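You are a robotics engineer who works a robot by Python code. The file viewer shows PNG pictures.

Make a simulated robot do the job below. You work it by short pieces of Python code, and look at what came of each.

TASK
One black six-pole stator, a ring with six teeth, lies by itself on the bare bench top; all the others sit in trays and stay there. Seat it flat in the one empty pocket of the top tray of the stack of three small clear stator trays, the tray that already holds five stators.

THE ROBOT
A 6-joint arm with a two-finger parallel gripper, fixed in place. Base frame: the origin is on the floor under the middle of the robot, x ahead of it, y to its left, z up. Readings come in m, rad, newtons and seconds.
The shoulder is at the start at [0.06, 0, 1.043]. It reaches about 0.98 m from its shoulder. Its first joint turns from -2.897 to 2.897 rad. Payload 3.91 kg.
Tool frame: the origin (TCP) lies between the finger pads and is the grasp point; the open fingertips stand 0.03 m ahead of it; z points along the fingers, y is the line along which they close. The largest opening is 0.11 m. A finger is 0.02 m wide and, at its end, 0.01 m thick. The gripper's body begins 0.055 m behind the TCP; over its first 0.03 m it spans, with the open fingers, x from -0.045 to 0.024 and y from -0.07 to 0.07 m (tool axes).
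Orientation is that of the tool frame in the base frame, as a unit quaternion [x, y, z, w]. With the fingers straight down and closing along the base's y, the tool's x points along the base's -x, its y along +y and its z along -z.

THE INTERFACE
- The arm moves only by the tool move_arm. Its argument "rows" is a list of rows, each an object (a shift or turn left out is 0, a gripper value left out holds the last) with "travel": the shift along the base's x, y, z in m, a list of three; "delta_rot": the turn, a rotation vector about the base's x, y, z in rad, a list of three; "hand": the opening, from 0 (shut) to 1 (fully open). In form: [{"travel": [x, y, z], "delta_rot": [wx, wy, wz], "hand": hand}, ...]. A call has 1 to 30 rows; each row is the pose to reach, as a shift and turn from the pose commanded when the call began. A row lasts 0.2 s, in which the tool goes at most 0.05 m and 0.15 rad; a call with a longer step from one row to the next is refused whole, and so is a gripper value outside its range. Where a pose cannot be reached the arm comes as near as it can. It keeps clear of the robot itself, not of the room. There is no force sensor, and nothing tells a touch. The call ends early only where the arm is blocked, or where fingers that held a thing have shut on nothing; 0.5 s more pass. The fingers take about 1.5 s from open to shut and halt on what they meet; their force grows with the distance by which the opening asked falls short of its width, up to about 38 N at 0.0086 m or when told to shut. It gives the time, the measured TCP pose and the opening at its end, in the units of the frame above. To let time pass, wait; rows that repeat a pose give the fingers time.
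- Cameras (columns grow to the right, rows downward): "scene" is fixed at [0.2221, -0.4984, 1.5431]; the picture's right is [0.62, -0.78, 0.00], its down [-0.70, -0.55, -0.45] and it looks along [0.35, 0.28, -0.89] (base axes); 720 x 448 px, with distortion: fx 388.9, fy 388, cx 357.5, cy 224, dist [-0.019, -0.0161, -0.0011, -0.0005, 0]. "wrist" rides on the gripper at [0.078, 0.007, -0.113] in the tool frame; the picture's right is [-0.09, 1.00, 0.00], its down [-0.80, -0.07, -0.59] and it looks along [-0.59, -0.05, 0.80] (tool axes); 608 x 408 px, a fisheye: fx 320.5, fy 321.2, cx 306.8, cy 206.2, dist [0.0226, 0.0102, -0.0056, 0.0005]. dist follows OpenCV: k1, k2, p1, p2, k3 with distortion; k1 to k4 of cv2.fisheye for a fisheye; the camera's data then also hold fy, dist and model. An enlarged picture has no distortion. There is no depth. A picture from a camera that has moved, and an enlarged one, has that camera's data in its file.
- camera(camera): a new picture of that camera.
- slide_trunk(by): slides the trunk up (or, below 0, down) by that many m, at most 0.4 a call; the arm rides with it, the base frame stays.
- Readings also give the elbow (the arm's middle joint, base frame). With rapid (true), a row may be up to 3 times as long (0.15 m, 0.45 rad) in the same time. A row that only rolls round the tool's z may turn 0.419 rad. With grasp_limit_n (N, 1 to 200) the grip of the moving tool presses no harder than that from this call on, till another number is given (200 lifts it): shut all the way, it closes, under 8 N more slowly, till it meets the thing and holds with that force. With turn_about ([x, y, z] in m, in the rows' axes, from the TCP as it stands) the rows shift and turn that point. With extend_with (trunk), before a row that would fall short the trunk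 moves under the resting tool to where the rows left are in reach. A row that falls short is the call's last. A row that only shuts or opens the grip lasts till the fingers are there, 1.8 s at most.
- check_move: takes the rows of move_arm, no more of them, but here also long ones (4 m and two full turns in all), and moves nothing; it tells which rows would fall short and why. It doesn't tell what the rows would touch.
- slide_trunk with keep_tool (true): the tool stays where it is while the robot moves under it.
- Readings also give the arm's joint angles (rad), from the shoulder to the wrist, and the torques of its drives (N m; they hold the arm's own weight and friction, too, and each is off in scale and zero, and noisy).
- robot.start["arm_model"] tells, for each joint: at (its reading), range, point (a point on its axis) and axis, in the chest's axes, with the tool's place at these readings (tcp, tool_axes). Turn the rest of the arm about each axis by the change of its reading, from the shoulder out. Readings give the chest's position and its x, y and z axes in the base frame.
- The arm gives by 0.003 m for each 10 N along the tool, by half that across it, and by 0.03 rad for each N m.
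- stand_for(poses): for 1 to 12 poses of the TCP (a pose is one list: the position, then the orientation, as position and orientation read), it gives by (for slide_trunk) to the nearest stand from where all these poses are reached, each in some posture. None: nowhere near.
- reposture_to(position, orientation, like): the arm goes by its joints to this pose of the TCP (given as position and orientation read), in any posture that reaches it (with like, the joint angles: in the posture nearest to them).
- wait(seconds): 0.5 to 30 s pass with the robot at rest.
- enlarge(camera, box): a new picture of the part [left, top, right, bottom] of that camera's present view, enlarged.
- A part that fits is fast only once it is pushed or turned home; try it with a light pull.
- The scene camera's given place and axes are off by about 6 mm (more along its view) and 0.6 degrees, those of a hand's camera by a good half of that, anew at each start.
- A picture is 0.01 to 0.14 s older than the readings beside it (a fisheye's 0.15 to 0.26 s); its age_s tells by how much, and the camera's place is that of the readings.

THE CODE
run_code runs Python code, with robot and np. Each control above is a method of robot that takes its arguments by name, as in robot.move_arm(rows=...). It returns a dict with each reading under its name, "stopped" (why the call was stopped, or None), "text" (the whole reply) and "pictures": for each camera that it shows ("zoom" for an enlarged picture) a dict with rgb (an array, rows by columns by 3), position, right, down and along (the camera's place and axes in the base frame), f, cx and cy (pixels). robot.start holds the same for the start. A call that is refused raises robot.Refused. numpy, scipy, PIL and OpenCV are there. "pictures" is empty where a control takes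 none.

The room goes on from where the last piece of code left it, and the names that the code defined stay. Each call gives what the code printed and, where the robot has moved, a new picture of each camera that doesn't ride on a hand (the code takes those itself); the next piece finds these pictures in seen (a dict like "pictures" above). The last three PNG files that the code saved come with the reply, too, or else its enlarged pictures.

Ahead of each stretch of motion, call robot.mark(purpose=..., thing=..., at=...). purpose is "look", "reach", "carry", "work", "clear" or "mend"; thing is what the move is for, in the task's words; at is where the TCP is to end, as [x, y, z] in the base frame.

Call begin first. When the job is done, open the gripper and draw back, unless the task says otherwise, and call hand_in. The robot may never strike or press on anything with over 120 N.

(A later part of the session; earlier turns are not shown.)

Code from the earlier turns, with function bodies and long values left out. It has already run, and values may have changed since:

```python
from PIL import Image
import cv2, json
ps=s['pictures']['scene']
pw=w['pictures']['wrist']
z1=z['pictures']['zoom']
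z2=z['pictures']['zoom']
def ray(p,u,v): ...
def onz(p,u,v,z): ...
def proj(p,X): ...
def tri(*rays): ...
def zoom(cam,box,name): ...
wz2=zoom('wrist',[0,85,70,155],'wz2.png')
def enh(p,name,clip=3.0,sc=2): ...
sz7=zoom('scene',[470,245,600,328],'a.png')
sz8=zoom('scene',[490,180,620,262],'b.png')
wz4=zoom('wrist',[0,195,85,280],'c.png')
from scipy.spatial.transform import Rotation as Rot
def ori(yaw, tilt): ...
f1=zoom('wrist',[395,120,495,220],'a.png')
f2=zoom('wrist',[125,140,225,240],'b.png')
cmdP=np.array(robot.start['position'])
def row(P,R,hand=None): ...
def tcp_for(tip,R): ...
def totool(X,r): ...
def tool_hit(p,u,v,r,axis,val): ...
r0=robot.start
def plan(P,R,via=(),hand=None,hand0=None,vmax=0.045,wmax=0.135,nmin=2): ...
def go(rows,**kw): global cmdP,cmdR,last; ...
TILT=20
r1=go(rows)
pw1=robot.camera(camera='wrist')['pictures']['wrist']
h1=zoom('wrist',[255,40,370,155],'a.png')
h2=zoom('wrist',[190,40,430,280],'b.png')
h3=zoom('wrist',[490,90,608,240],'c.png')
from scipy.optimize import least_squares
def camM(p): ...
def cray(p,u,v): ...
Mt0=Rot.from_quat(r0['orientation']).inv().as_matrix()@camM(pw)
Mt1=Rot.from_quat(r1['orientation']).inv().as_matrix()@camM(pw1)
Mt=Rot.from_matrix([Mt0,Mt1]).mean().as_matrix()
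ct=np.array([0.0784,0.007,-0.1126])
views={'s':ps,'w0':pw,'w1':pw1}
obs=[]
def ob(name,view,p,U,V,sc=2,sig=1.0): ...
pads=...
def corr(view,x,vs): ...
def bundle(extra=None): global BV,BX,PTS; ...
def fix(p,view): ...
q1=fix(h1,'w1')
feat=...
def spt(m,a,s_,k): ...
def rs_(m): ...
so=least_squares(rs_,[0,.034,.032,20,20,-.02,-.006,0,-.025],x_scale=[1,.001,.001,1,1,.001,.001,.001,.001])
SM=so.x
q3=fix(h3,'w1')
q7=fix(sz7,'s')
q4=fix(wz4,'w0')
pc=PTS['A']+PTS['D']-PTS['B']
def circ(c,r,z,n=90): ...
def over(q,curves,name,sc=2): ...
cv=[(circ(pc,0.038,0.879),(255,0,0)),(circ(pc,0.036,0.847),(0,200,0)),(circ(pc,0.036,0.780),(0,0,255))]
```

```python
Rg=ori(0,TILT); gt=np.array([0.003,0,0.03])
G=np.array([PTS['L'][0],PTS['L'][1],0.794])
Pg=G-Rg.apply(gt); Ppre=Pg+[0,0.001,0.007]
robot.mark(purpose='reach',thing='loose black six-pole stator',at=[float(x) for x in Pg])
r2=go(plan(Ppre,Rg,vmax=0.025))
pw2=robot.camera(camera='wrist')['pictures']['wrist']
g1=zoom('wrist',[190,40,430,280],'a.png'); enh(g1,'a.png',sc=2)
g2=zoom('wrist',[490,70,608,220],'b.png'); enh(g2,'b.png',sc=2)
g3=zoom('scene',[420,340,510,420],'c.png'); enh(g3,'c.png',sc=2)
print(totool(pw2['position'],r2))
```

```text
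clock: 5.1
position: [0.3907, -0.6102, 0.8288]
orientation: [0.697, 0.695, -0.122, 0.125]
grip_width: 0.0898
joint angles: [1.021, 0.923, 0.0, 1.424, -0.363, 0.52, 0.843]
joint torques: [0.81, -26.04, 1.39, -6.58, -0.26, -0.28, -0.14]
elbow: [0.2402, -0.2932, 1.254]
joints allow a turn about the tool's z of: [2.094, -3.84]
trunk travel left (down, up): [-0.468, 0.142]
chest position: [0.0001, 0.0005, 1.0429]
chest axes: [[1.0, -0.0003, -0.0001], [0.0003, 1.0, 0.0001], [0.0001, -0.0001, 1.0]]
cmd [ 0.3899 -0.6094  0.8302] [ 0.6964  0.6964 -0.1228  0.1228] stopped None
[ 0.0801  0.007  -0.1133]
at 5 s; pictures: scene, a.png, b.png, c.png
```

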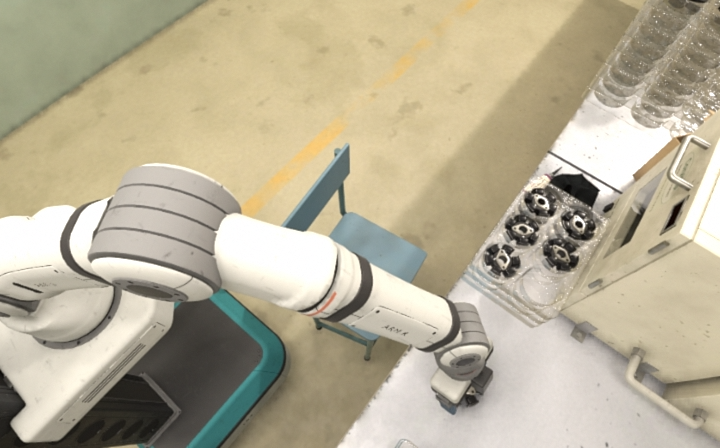

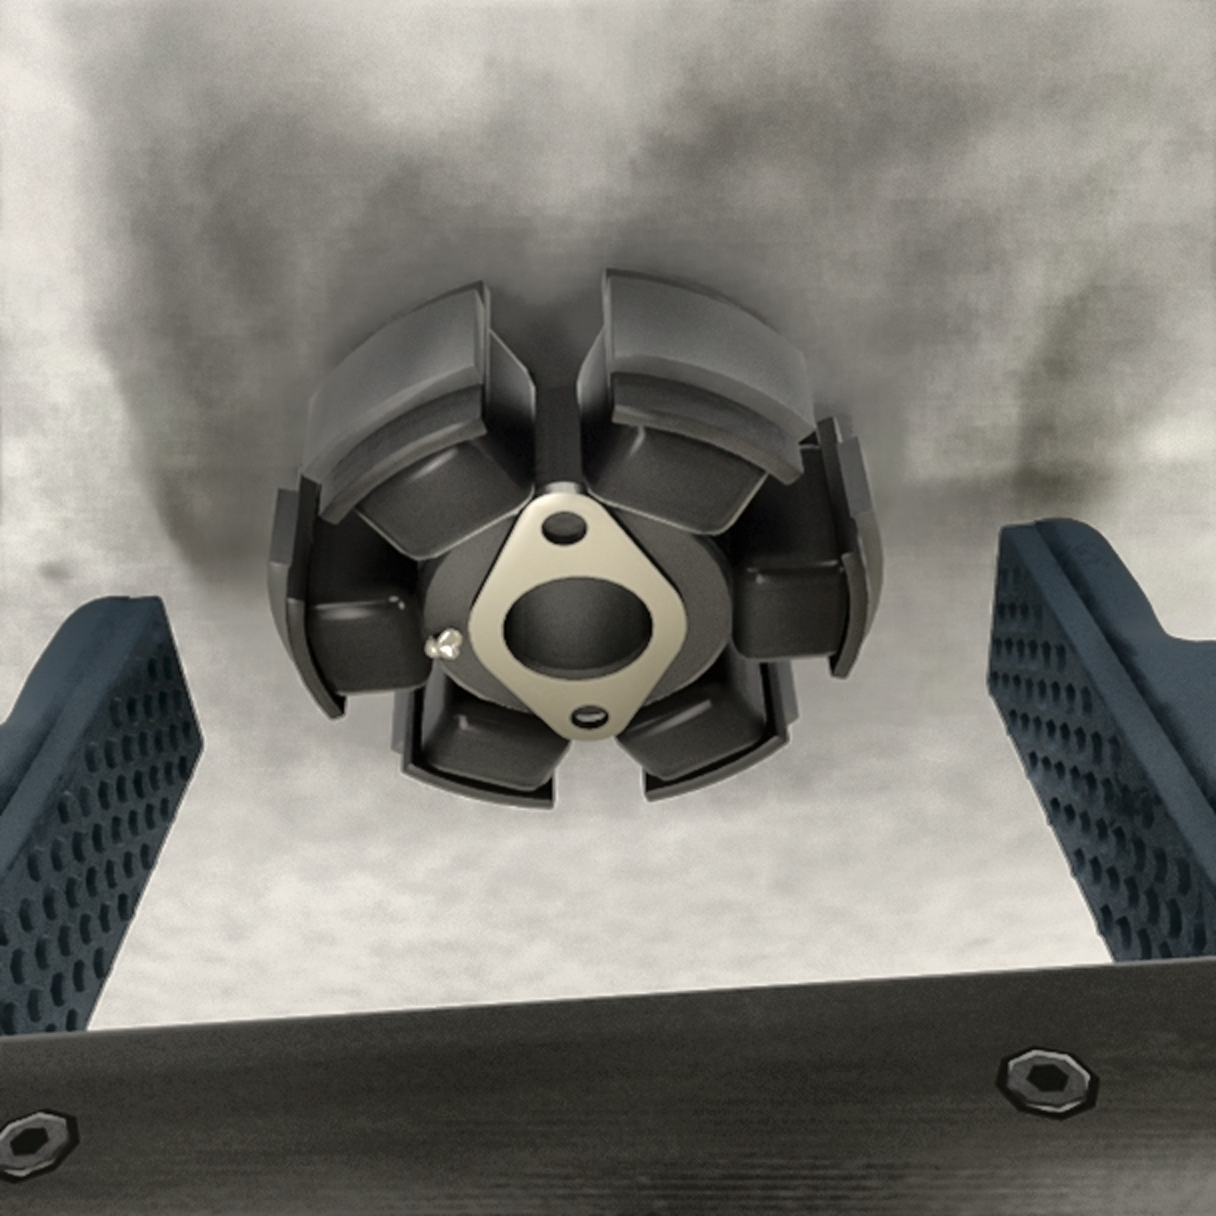

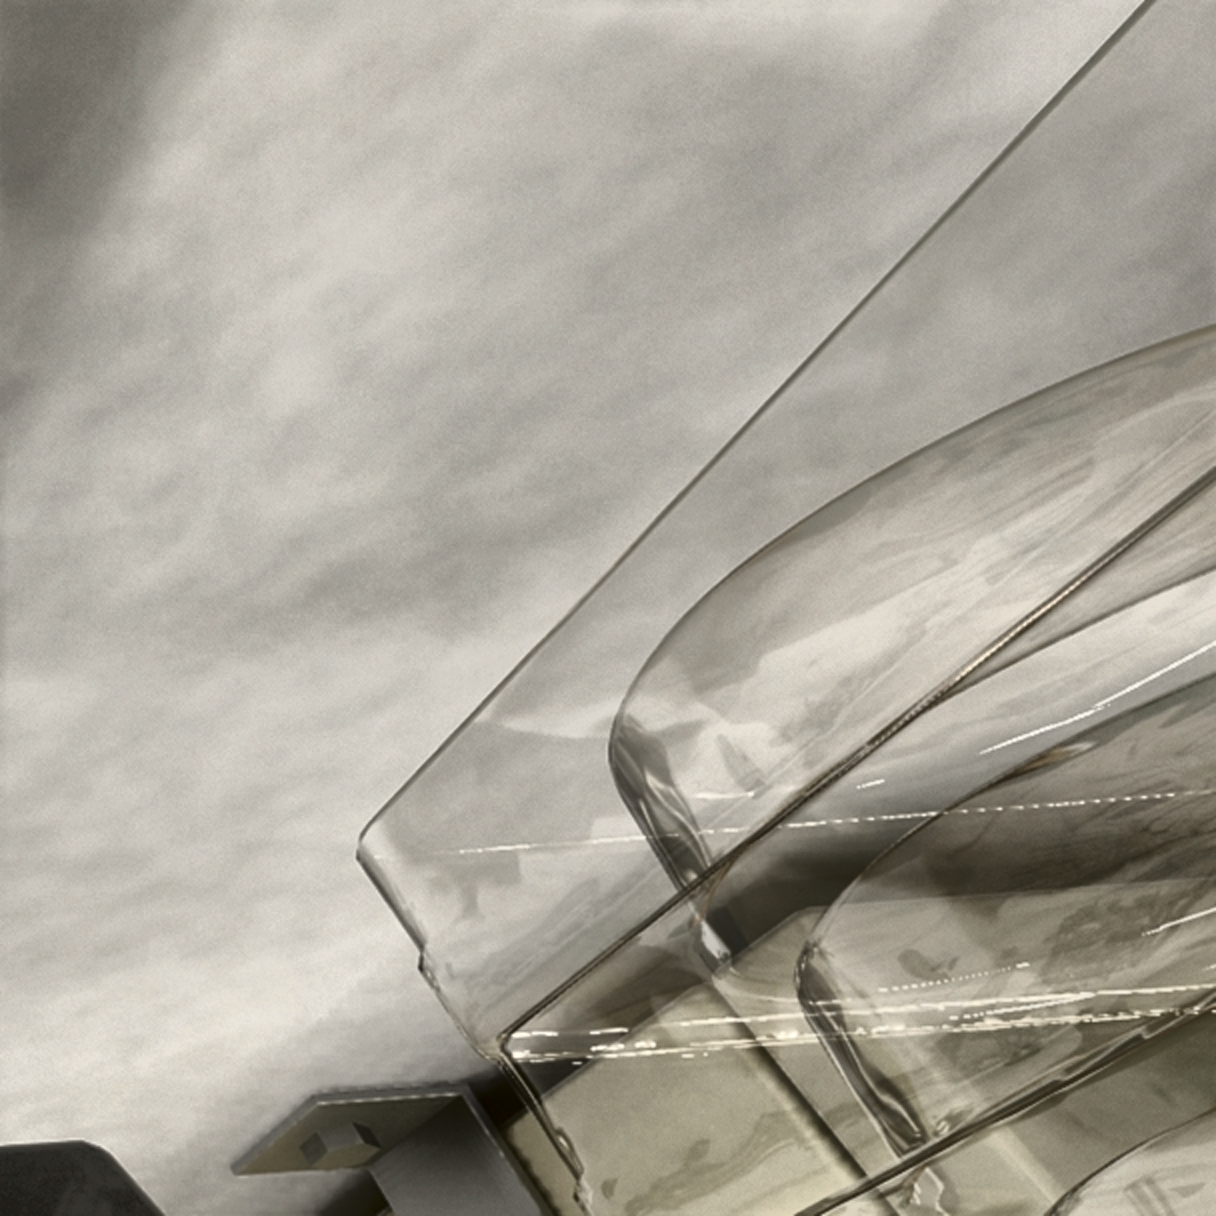

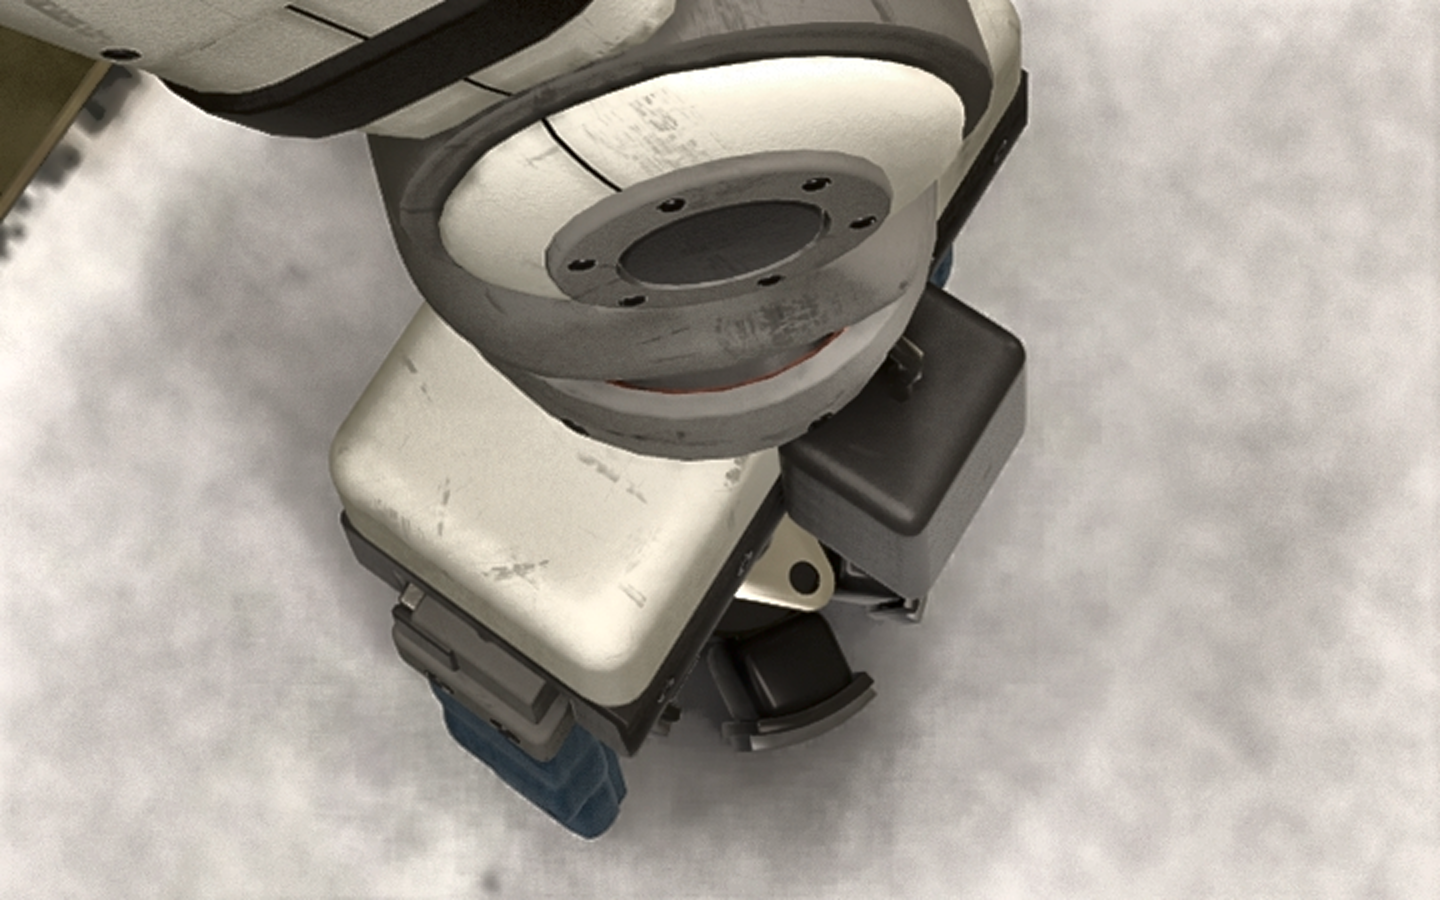

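```python
views['w2']=pw2
ob('L','w2',g1,578,630);ob('Lp','w2',g1,564,528);ob('Lm','w2',g1,589,716);ob('spot','w2',g1,53,570,sig=2)
ob('bolt','w2',g2,338,1147,sig=3);ob('bc','w2',g2,358,850,sig=4)
for i,(a,b) in enumerate([((455,175),(481,285)),((657,150),(608,270)),((1009,402),(833,418)),((1037,823),(847,677)),((216,908),(336,719)),((566,1085),(553,808)),((722,1069),(648,801)),((135,527),(279,490)),((1046,427),(856,436))]):
    ob('k%d'%i,'w1',h1,*a,sig=1.5);ob('k%d'%i,'w2',g1,*b,sig=2)
bundle()
def toolpose(view):
    o,M=corr(view,BX,BV); Mc=Mt@Rot.from_rotvec(BX[9:12]).as_matrix(); cc=ct+Mt@BX[6:9]
    R=M@Mc.T; return o-R@cc,Rot.from_matrix(R)
Pt,Rt=toolpose('w2'); print(Pt,Rt.as_quat(),cmdP,'L in tool',Rt.inv().apply(PTS['L']-Pt))
print(toolpose('w1')[0],toolpose('w0')[0])
def seg(a,b,n=15): return np.linspace(a,b,n)
fm=np.vstack([seg([sx*.01,y,0.0],[sx*.01,y,0.03]) for sx in(1,-1) for y in(-.0455,-.055)]+[seg([-.01,y,.03],[.01,y,.03]) for y in(-.0455,-.055)])
g4=zoom('scene',[432,392,472,420],'a.png')
over(fix(g4,'s'),[(Pt+Rt.apply(fm),(255,0,0))],'a.png')
```

```text
cost 9.572402758969506 
scene [ 0.0028  0.0007  0.0041  0.0013  0.0034 -0.0062] 
wrist [ 0.0008  0.0028  0.0026  0.0036 -0.0001  0.0014] pad [-0.0002  0.0004  0.    ] 
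views [[ 0.      0.0001 -0.      0.0005  0.0003  0.0005]
 [ 0.0001 -0.0002 -0.0016  0.0009  0.0001 -0.0012]
 [-0.0001  0.0002  0.0012 -0.0006  0.      0.0004]]
A [ 0.609  -0.5466  0.8675] [0.0012 0.0021 0.0025]
A1 [ 0.6224 -0.5375  0.8675] [0.0013 0.0021 0.0025]
A2 [ 0.5963 -0.5554  0.8674] [0.0012 0.0021 0.0025]
B [ 0.69   -0.5468  0.8675] [0.0015 0.0023 0.0025]
D [ 0.6894 -0.6289  0.8675] [0.0015 0.0026 0.0025]
E [ 0.7703 -0.6293  0.8675] [0.0018 0.0028 0.0025]
L [ 0.3901 -0.6194  0.7986] [0.0006 0.002  0.0025]
Lm [ 0.3901 -0.6349  0.7986] [0.0006 0.0021 0.0025]
Lp [ 0.3901 -0.6038  0.7986] [0.0006 0.0019 0.0025]
bc [ 0.5665 -0.6686  0.7793] [0.0023 0.0032 0.0032]
bolt [ 0.6113 -0.7494  0.7826] [0.0019 0.0032 0.0029]
door [ 0.6279 -0.6957  0.8925] [0.0016 0.0027 0.0024]
k0 [ 0.3834 -0.5879  0.7786] [0.0007 0.0026 0.004 ]
k1 [ 0.3969 -0.5881  0.7779] [0.0006 0.0027 0.0042]
k2 [ 0.4211 -0.6091  0.7787] [0.0007 0.0027 0.0036]
k3 [ 0.4212 -0.6298  0.8   ] [0.0007 0.0026 0.0029]
k4 [ 0.3593 -0.6305  0.7993] [0.0008 0.0025 0.0029]
k5 [ 0.3838 -0.6518  0.7998] [0.0007 0.0027 0.0028]
k6 [ 0.3965 -0.6513  0.8003] [0.0006 0.0027 0.0028]
k7 [ 0.3571 -0.6082  0.7835] [0.0009 0.0024 0.0032]
k8 [ 0.4234 -0.6096  0.7816] [0.0008 0.0027 0.0035]
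spot [ 0.3237 -0.6227  0.7779] [0.0009 0.002  0.0026]
tc [ 0.5669 -0.6696  0.8775] [0.0021 0.0032 0.0026]
[ 0.3906 -0.608   0.8297] [ 0.6974  0.6953 -0.1212  0.1242] [ 0.3899 -0.6094  0.8302] L in tool [-0.0001 -0.0006  0.0332]
[ 0.3852 -0.5883  0.8947] [ 0.4025 -0.0445  1.1069]
at 5 s; pictures: a.png
```

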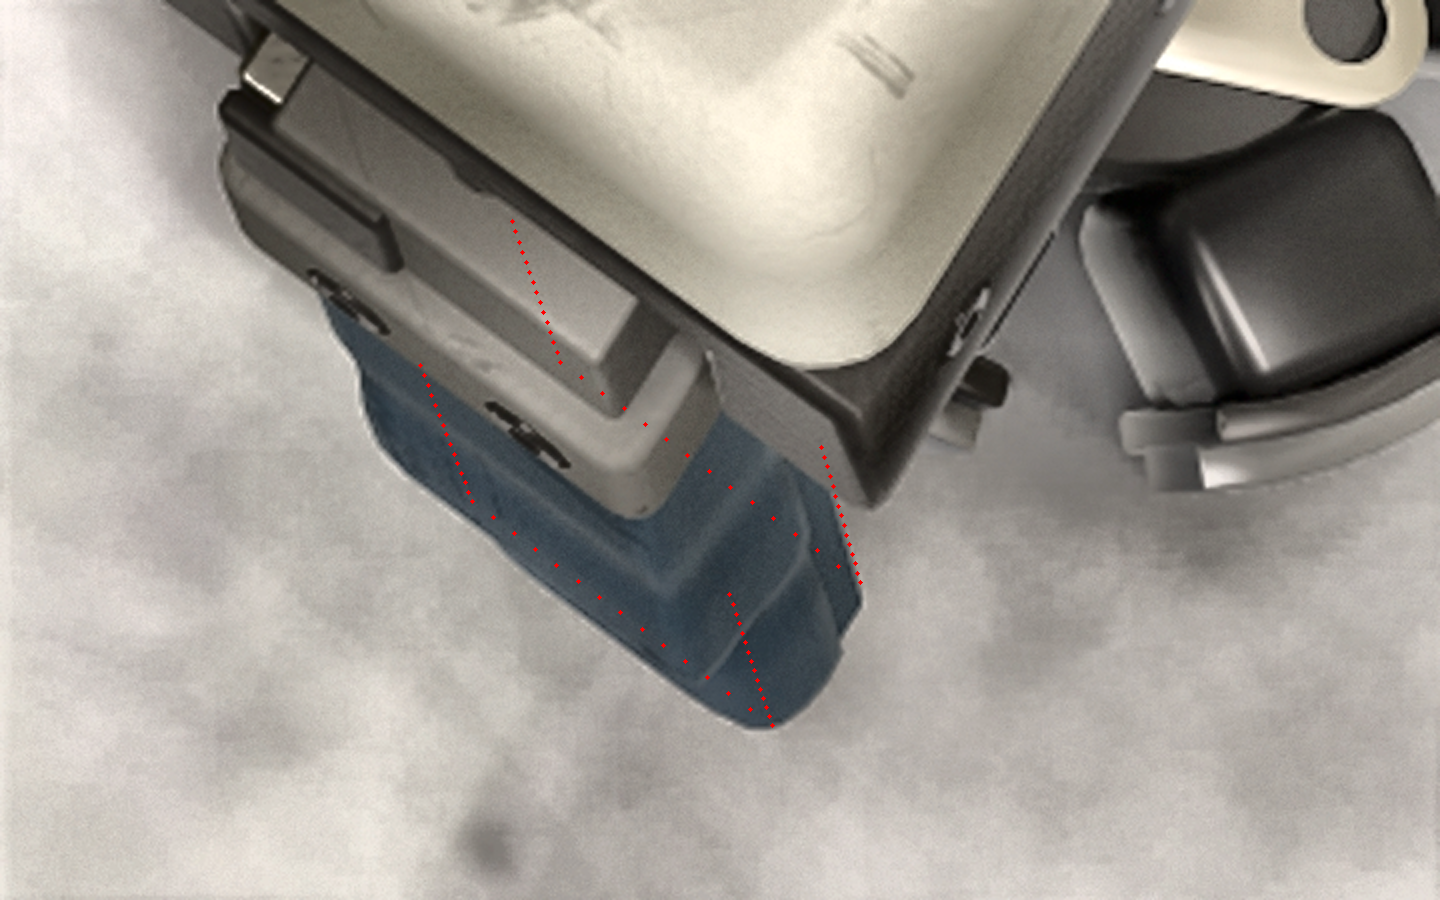

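```python
d=PTS['L']+[0,0,-0.008]-Rt.apply(gt)-Pt; print(d)
Pg=cmdP+d
robot.mark(purpose='reach',thing='loose black six-pole stator',at=[float(x) for x in Pg])
rows=[row(cmdP+0.6*d,Rg,0.78),row(Pg,Rg,0.74),row(Pg,Rg,0.0)]
r3=go(rows,grasp_limit_n=25)
pw3=robot.camera(camera='wrist')['pictures']['wrist']
g5=zoom('wrist',[190,40,430,280],'a.png'); enh(g5,'a.png',sc=2)
```

```text
[-0.0006 -0.004  -0.0099]
clock: 7.4
position: [0.3893, -0.6127, 0.8193]
orientation: [0.696, 0.696, -0.123, 0.124]
grip_width: 0.0694
joint angles: [1.025, 0.944, 0.0, 1.412, -0.367, 0.515, 0.843]
joint torques: [1.01, -27.3, 1.5, -7.22, -0.22, -0.26, -0.21]
elbow: [0.2393, -0.2959, 1.247]
joints allow a turn about the tool's z of: [2.094, -3.84]
trunk travel left (down, up): [-0.468, 0.142]
chest position: [0.0002, 0.0006, 1.0428]
chest axes: [[1.0, -0.0003, -0.0002], [0.0003, 1.0, 0.0], [0.0002, 0.0, 1.0]]
cmd [ 0.3894 -0.6134  0.8203] [ 0.6964  0.6964 -0.1228  0.1228] stopped None
at 7 s; pictures: scene, a.png
```

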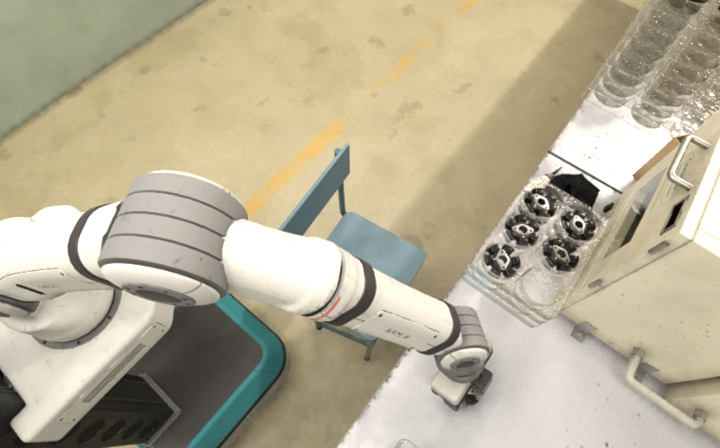

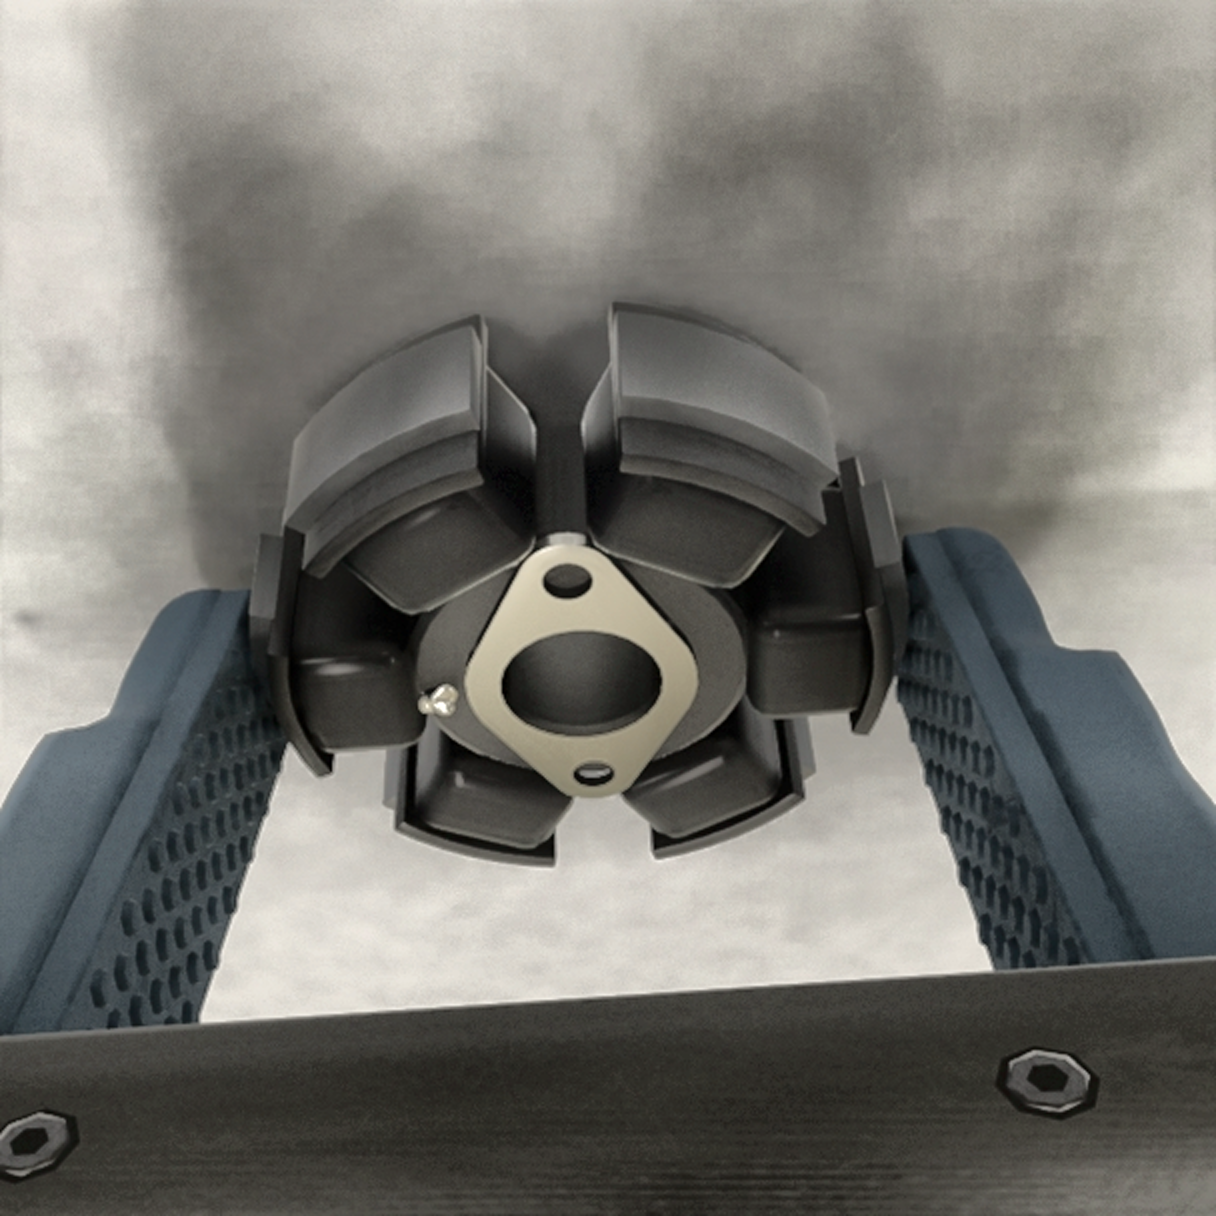

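```python
views['w3']=pw3
robot.mark(purpose='carry',thing='loose black six-pole stator',at=[0.603,-0.623,0.911])
r4=go(plan(cmdP+[0.005,0.002,0.04],Rg,vmax=0.018))
pw4=robot.camera(camera='wrist')['pictures']['wrist']
g6=zoom('wrist',[190,40,430,280],'a.png'); enh(g6,'a.png',sc=2)
```

```text
clock: 8.5
position: [0.3947, -0.6119, 0.8603]
orientation: [0.696, 0.697, -0.121, 0.123]
grip_width: 0.0694
joint angles: [1.018, 0.881, 0.0, 1.407, -0.332, 0.578, 0.81]
joint torques: [0.65, -27.13, 1.52, -7.54, -0.31, -0.32, -0.13]
elbow: [0.2359, -0.2842, 1.2689]
joints allow a turn about the tool's z of: [2.094, -3.84]
trunk travel left (down, up): [-0.468, 0.142]
chest position: [0.0002, 0.0004, 1.0428]
chest axes: [[1.0, -0.0002, -0.0002], [0.0002, 1.0, 0.0002], [0.0002, -0.0002, 1.0]]
cmd [ 0.3944 -0.6114  0.8603] [ 0.6964  0.6964 -0.1228  0.1228] stopped None
at 9 s; pictures: scene, a.png
```

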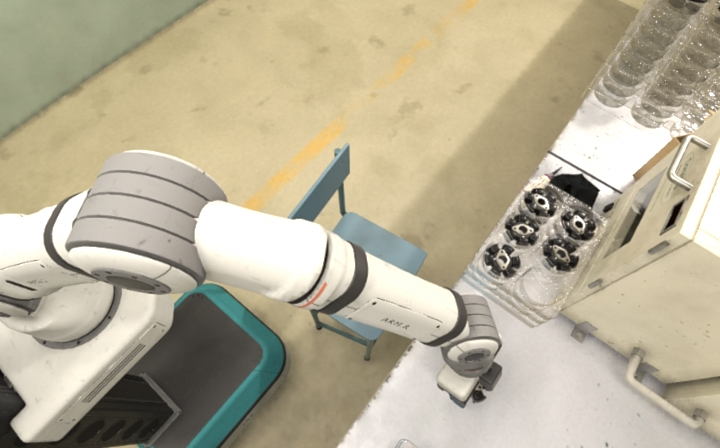

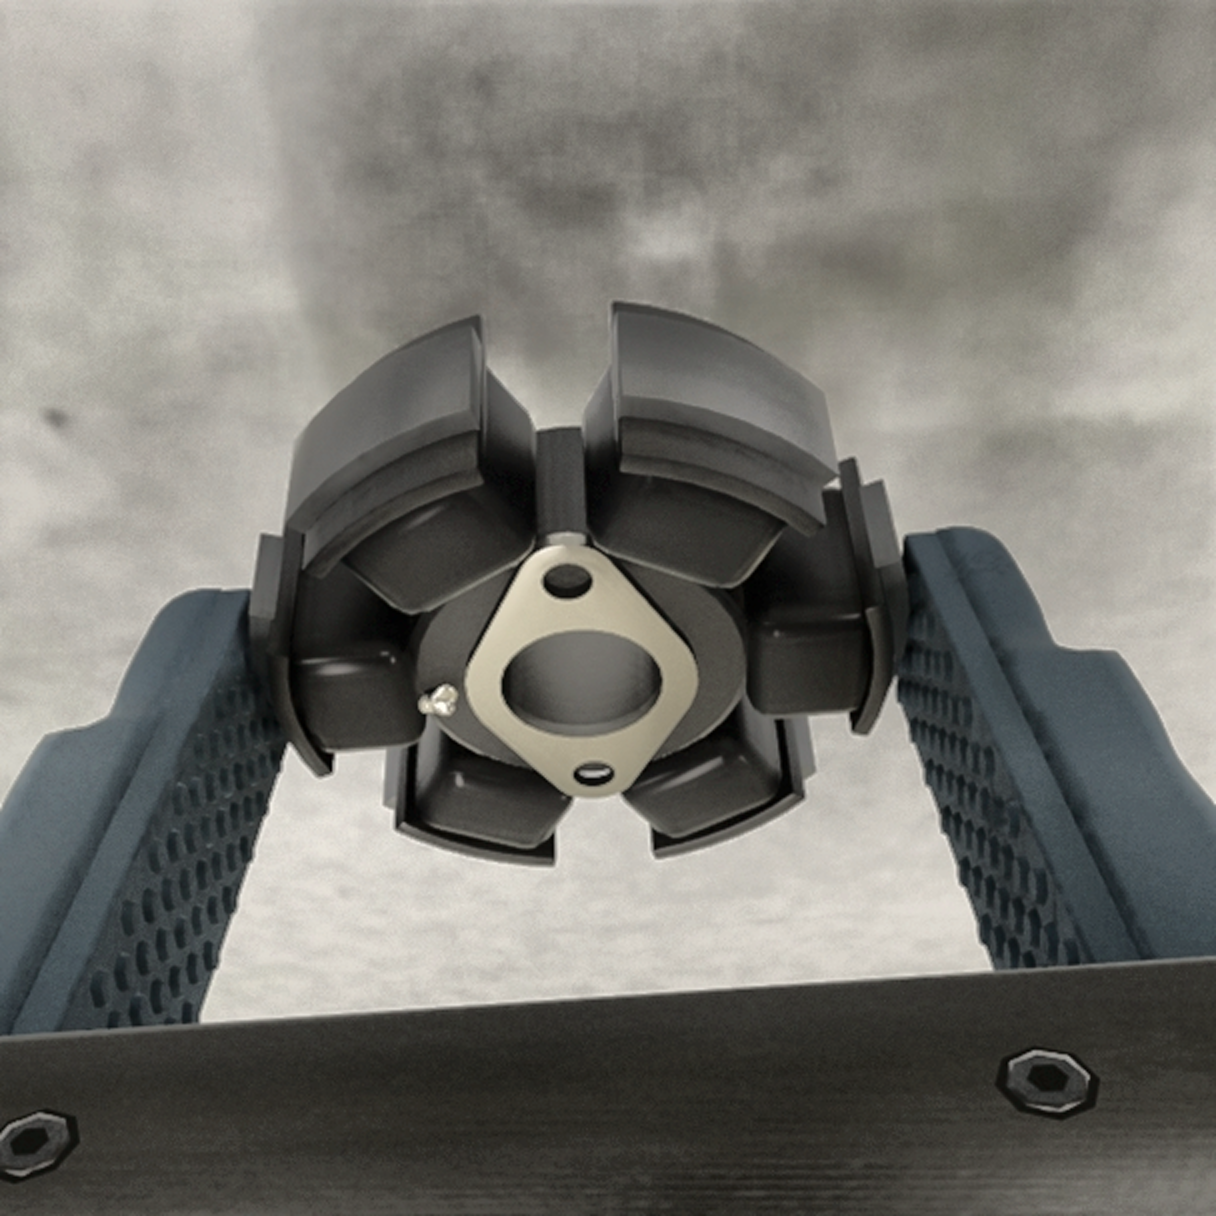

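```python
Mc=Mt@Rot.from_rotvec(BX[9:12]).as_matrix(); cc=ct+Mt@BX[6:9]
def intool(p):
    q=dict(p); Mc=Mt@Rot.from_rotvec(BX[9:12]).as_matrix(); q.update(position=ct+Mt@BX[6:9],right=Mc[:,0],down=Mc[:,1],along=Mc[:,2]); return q
feat6=[(120,-1,'st',470,410),(120,-1,'rt',476,472),(60,1,'st',622,396),(60,1,'rt',622,457),(120,-1,'rb',479,315),(60,1,'rb',614,301),
(180,-1,'sb',260,533),(180,-1,'st',249,615),(180,-1,'rt',270,657),(180,1,'rt',320,778),
(0,1,'sb',883,479),(0,1,'st',899,561),(0,1,'rt',881,603),(0,1,'rb',856,458),(0,-1,'rt',867,733),
(240,1,'rt',554,866),(240,-1,'rt',395,829),(300,-1,'rt',655,858),(300,1,'rt',804,797)]
def held(p,ft):
    q=intool(p); mp=np.array([spt(SM,a,s_,k) for a,s_,k,_,_ in ft]); uv=np.array([f[3:] for f in ft])
    so=least_squares(lambda x:np.ravel(proj(q,x[:3]+(Rg.inv()*Rot.from_rotvec(x[3:])).apply(mp))*2+.5-uv),[0,0,.022,0,0,0])
    print('held',so.x[:3],np.degrees(so.x[3:]),np.abs(so.fun).max()); return so.x[:3]
Lt=held(g6,feat6)
pc=PTS['A']+PTS['D']-PTS['B']; print(pc)
Rp=ori(35,TILT)
Phov=np.array([pc[0],pc[1],0.8775+0.0195+0.022])-Rp.apply(Lt)
rows=plan(Phov,Rp,via=[[0.41,-0.605,0.975],[0.53,-0.612,0.975]],vmax=0.03,wmax=0.1)
for r in rows: print(cmdP+r['travel'])
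c=robot.check_move(rows=rows)['text']; print(c)
if c.startswith('every'):
    r5=go(rows)
    pw5=robot.camera(camera='wrist')['pictures']['wrist']; Image.fromarray(pw5['rgb']).resize((1216,816),Image.LANCZOS).save('a.png')
    j1=zoom('wrist',[200,0,480,240],'b.png'); enh(j1,'b.png',sc=2)
    j2=zoom('scene',[470,245,600,328],'c.png'); enh(j2,'c.png',sc=2)
```

```text
held [ 0.0007 -0.      0.0192] [0.2771 0.1884 0.1543] 3.6442490258235694
[ 0.6084 -0.6288  0.8675]
[ 0.3959 -0.6109  0.8693]
[ 0.4005 -0.6101  0.8871]
[ 0.4123 -0.6092  0.9119]
[ 0.4303 -0.609   0.9327]
[ 0.4533 -0.6096  0.9477]
[ 0.4794 -0.6109  0.9564]
[ 0.5067 -0.6128  0.9597]
[ 0.5341 -0.6152  0.9585]
[ 0.5611 -0.618   0.9535]
[ 0.5835 -0.6208  0.9466]
[ 0.5979 -0.6228  0.9407]
[ 0.605  -0.6239  0.9373]
every row is in reach
clock: 11.5
position: [0.6048, -0.6244, 0.9379]
orientation: [0.455, 0.873, -0.081, 0.154]
grip_width: 0.0694
joint angles: [0.843, 1.203, 0.0, 0.529, -0.047, 1.061, 0.134]
joint torques: [1.38, -31.86, 1.56, -9.11, -0.14, -0.5, -0.18]
elbow: [0.3172, -0.2892, 1.1511]
joints allow a turn about the tool's z of: [2.793, -3.142]
trunk travel left (down, up): [-0.468, 0.142]
chest position: [0.0003, 0.0003, 1.0428]
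chest axes: [[1.0, -0.0002, -0.0003], [0.0002, 1.0, 0.0003], [0.0003, -0.0003, 1.0]]
cmd [ 0.605  -0.6239  0.9373] [ 0.4547  0.8735 -0.0802  0.154 ] stopped None
at 12 s; pictures: scene, a.png, b.png, c.png
```

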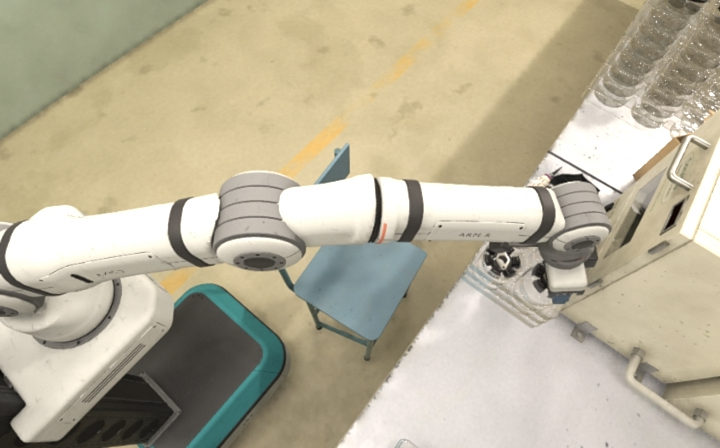

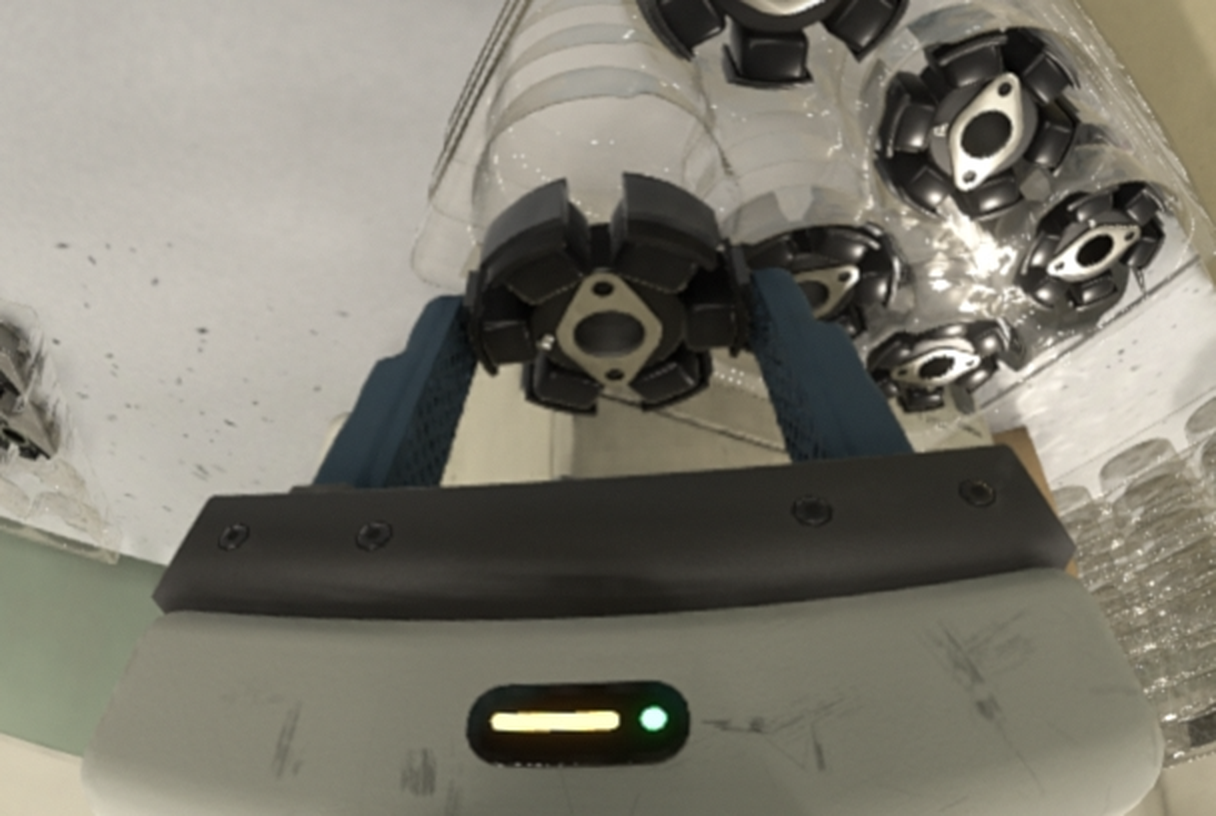

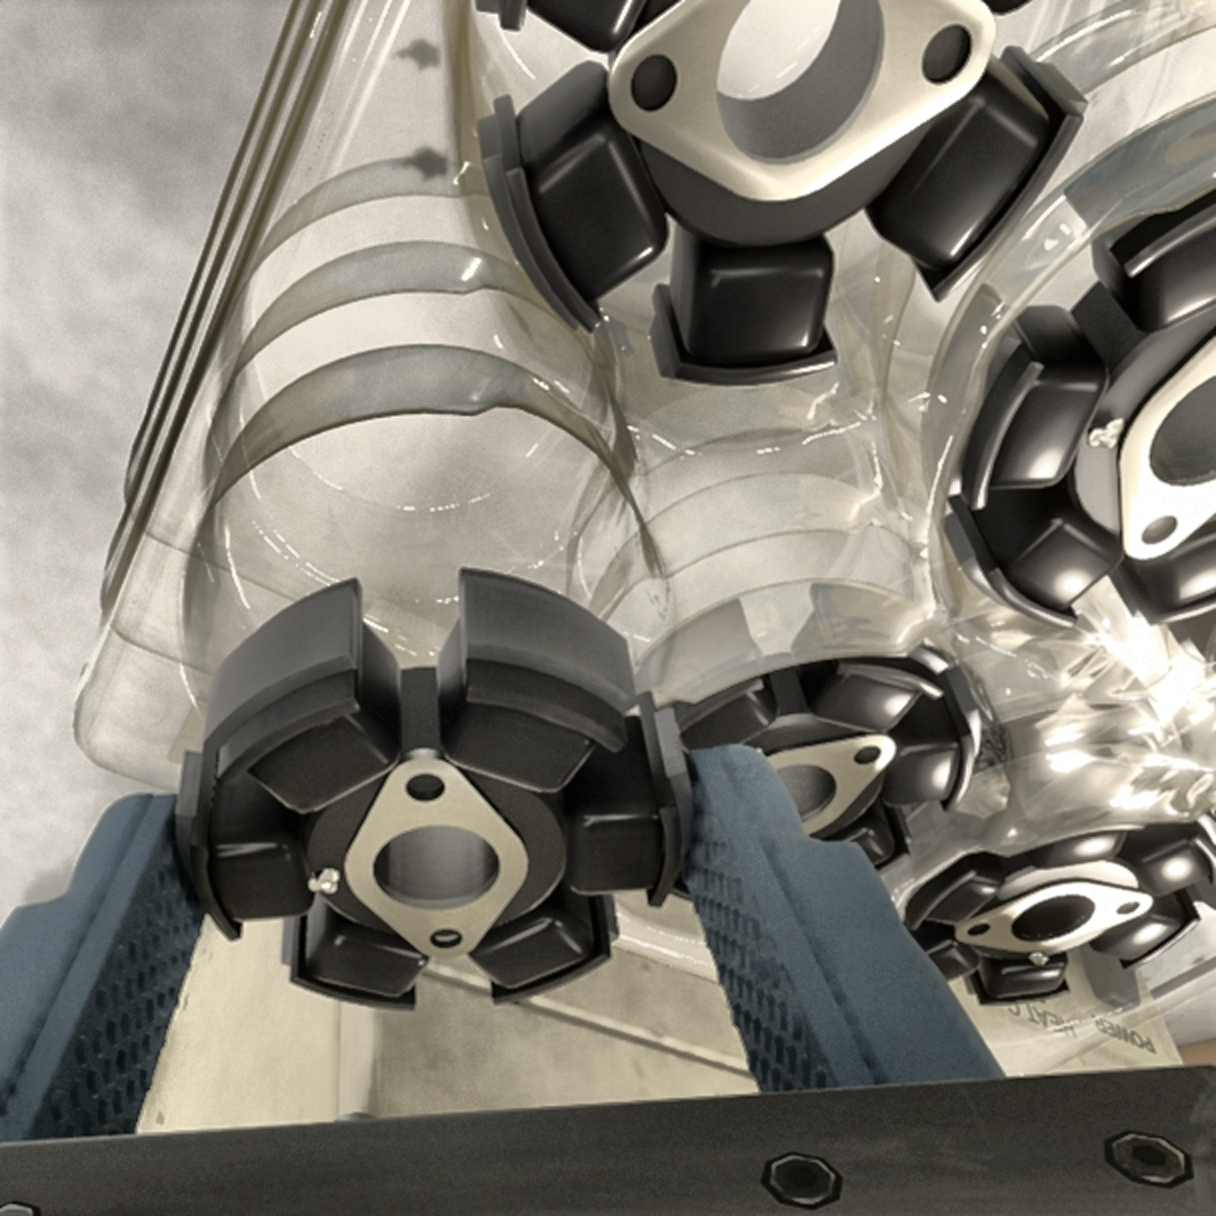

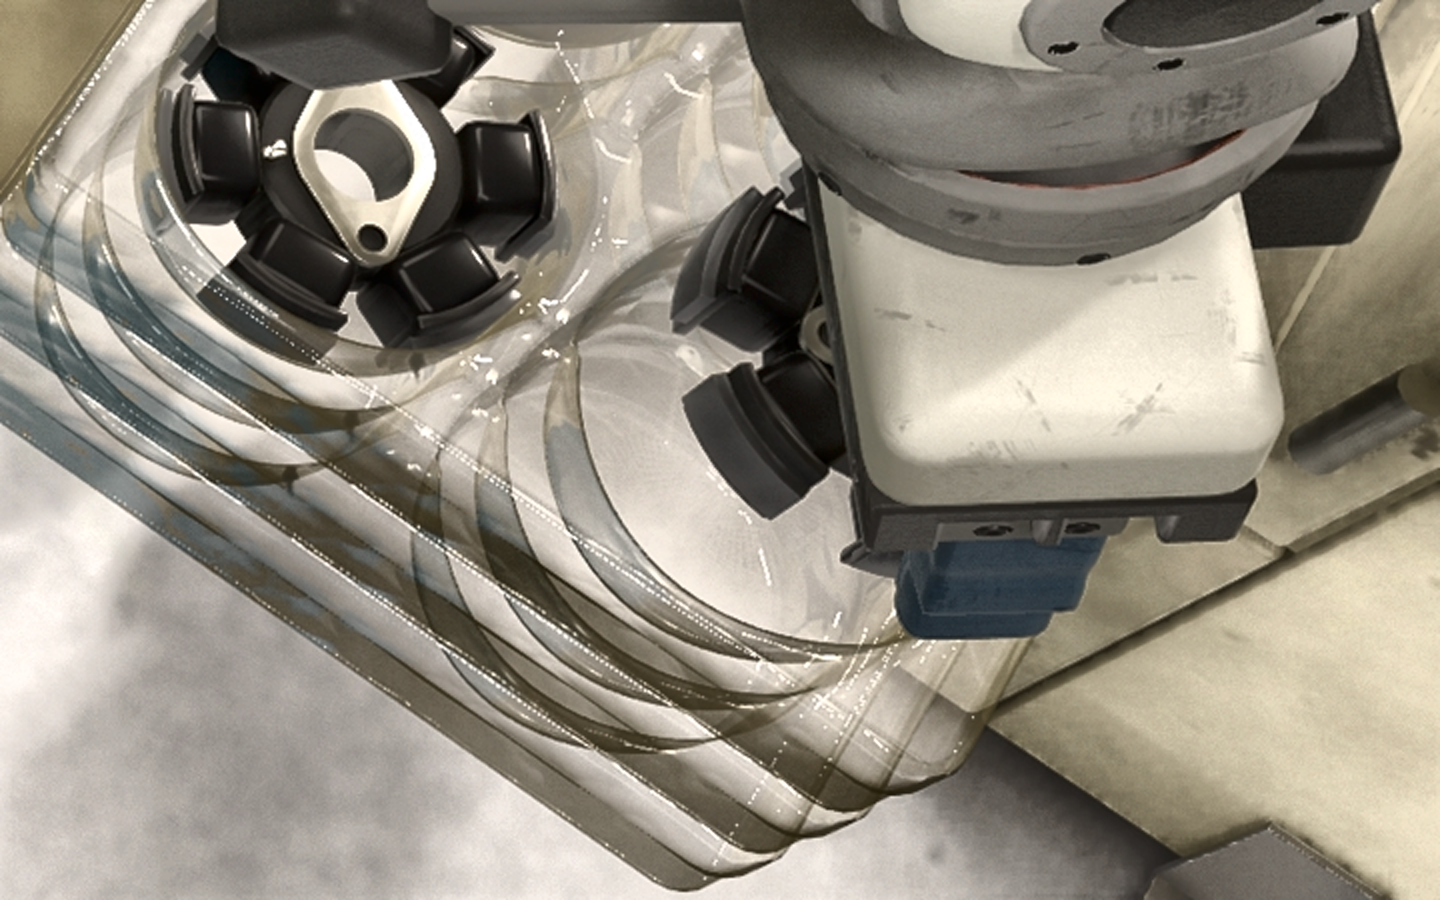

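```python
j3=zoom('wrist',[425,10,600,185],'a.png'); enh(j3,'a.png',sc=2)
j4=zoom('wrist',[195,20,385,170],'b.png'); enh(j4,'b.png',sc=2)
j5=zoom('wrist',[190,40,430,280],'c.png'); enh(j5,'c.png',sc=2)
```

```text
at 12 s; pictures: a.png, b.png, c.png
```

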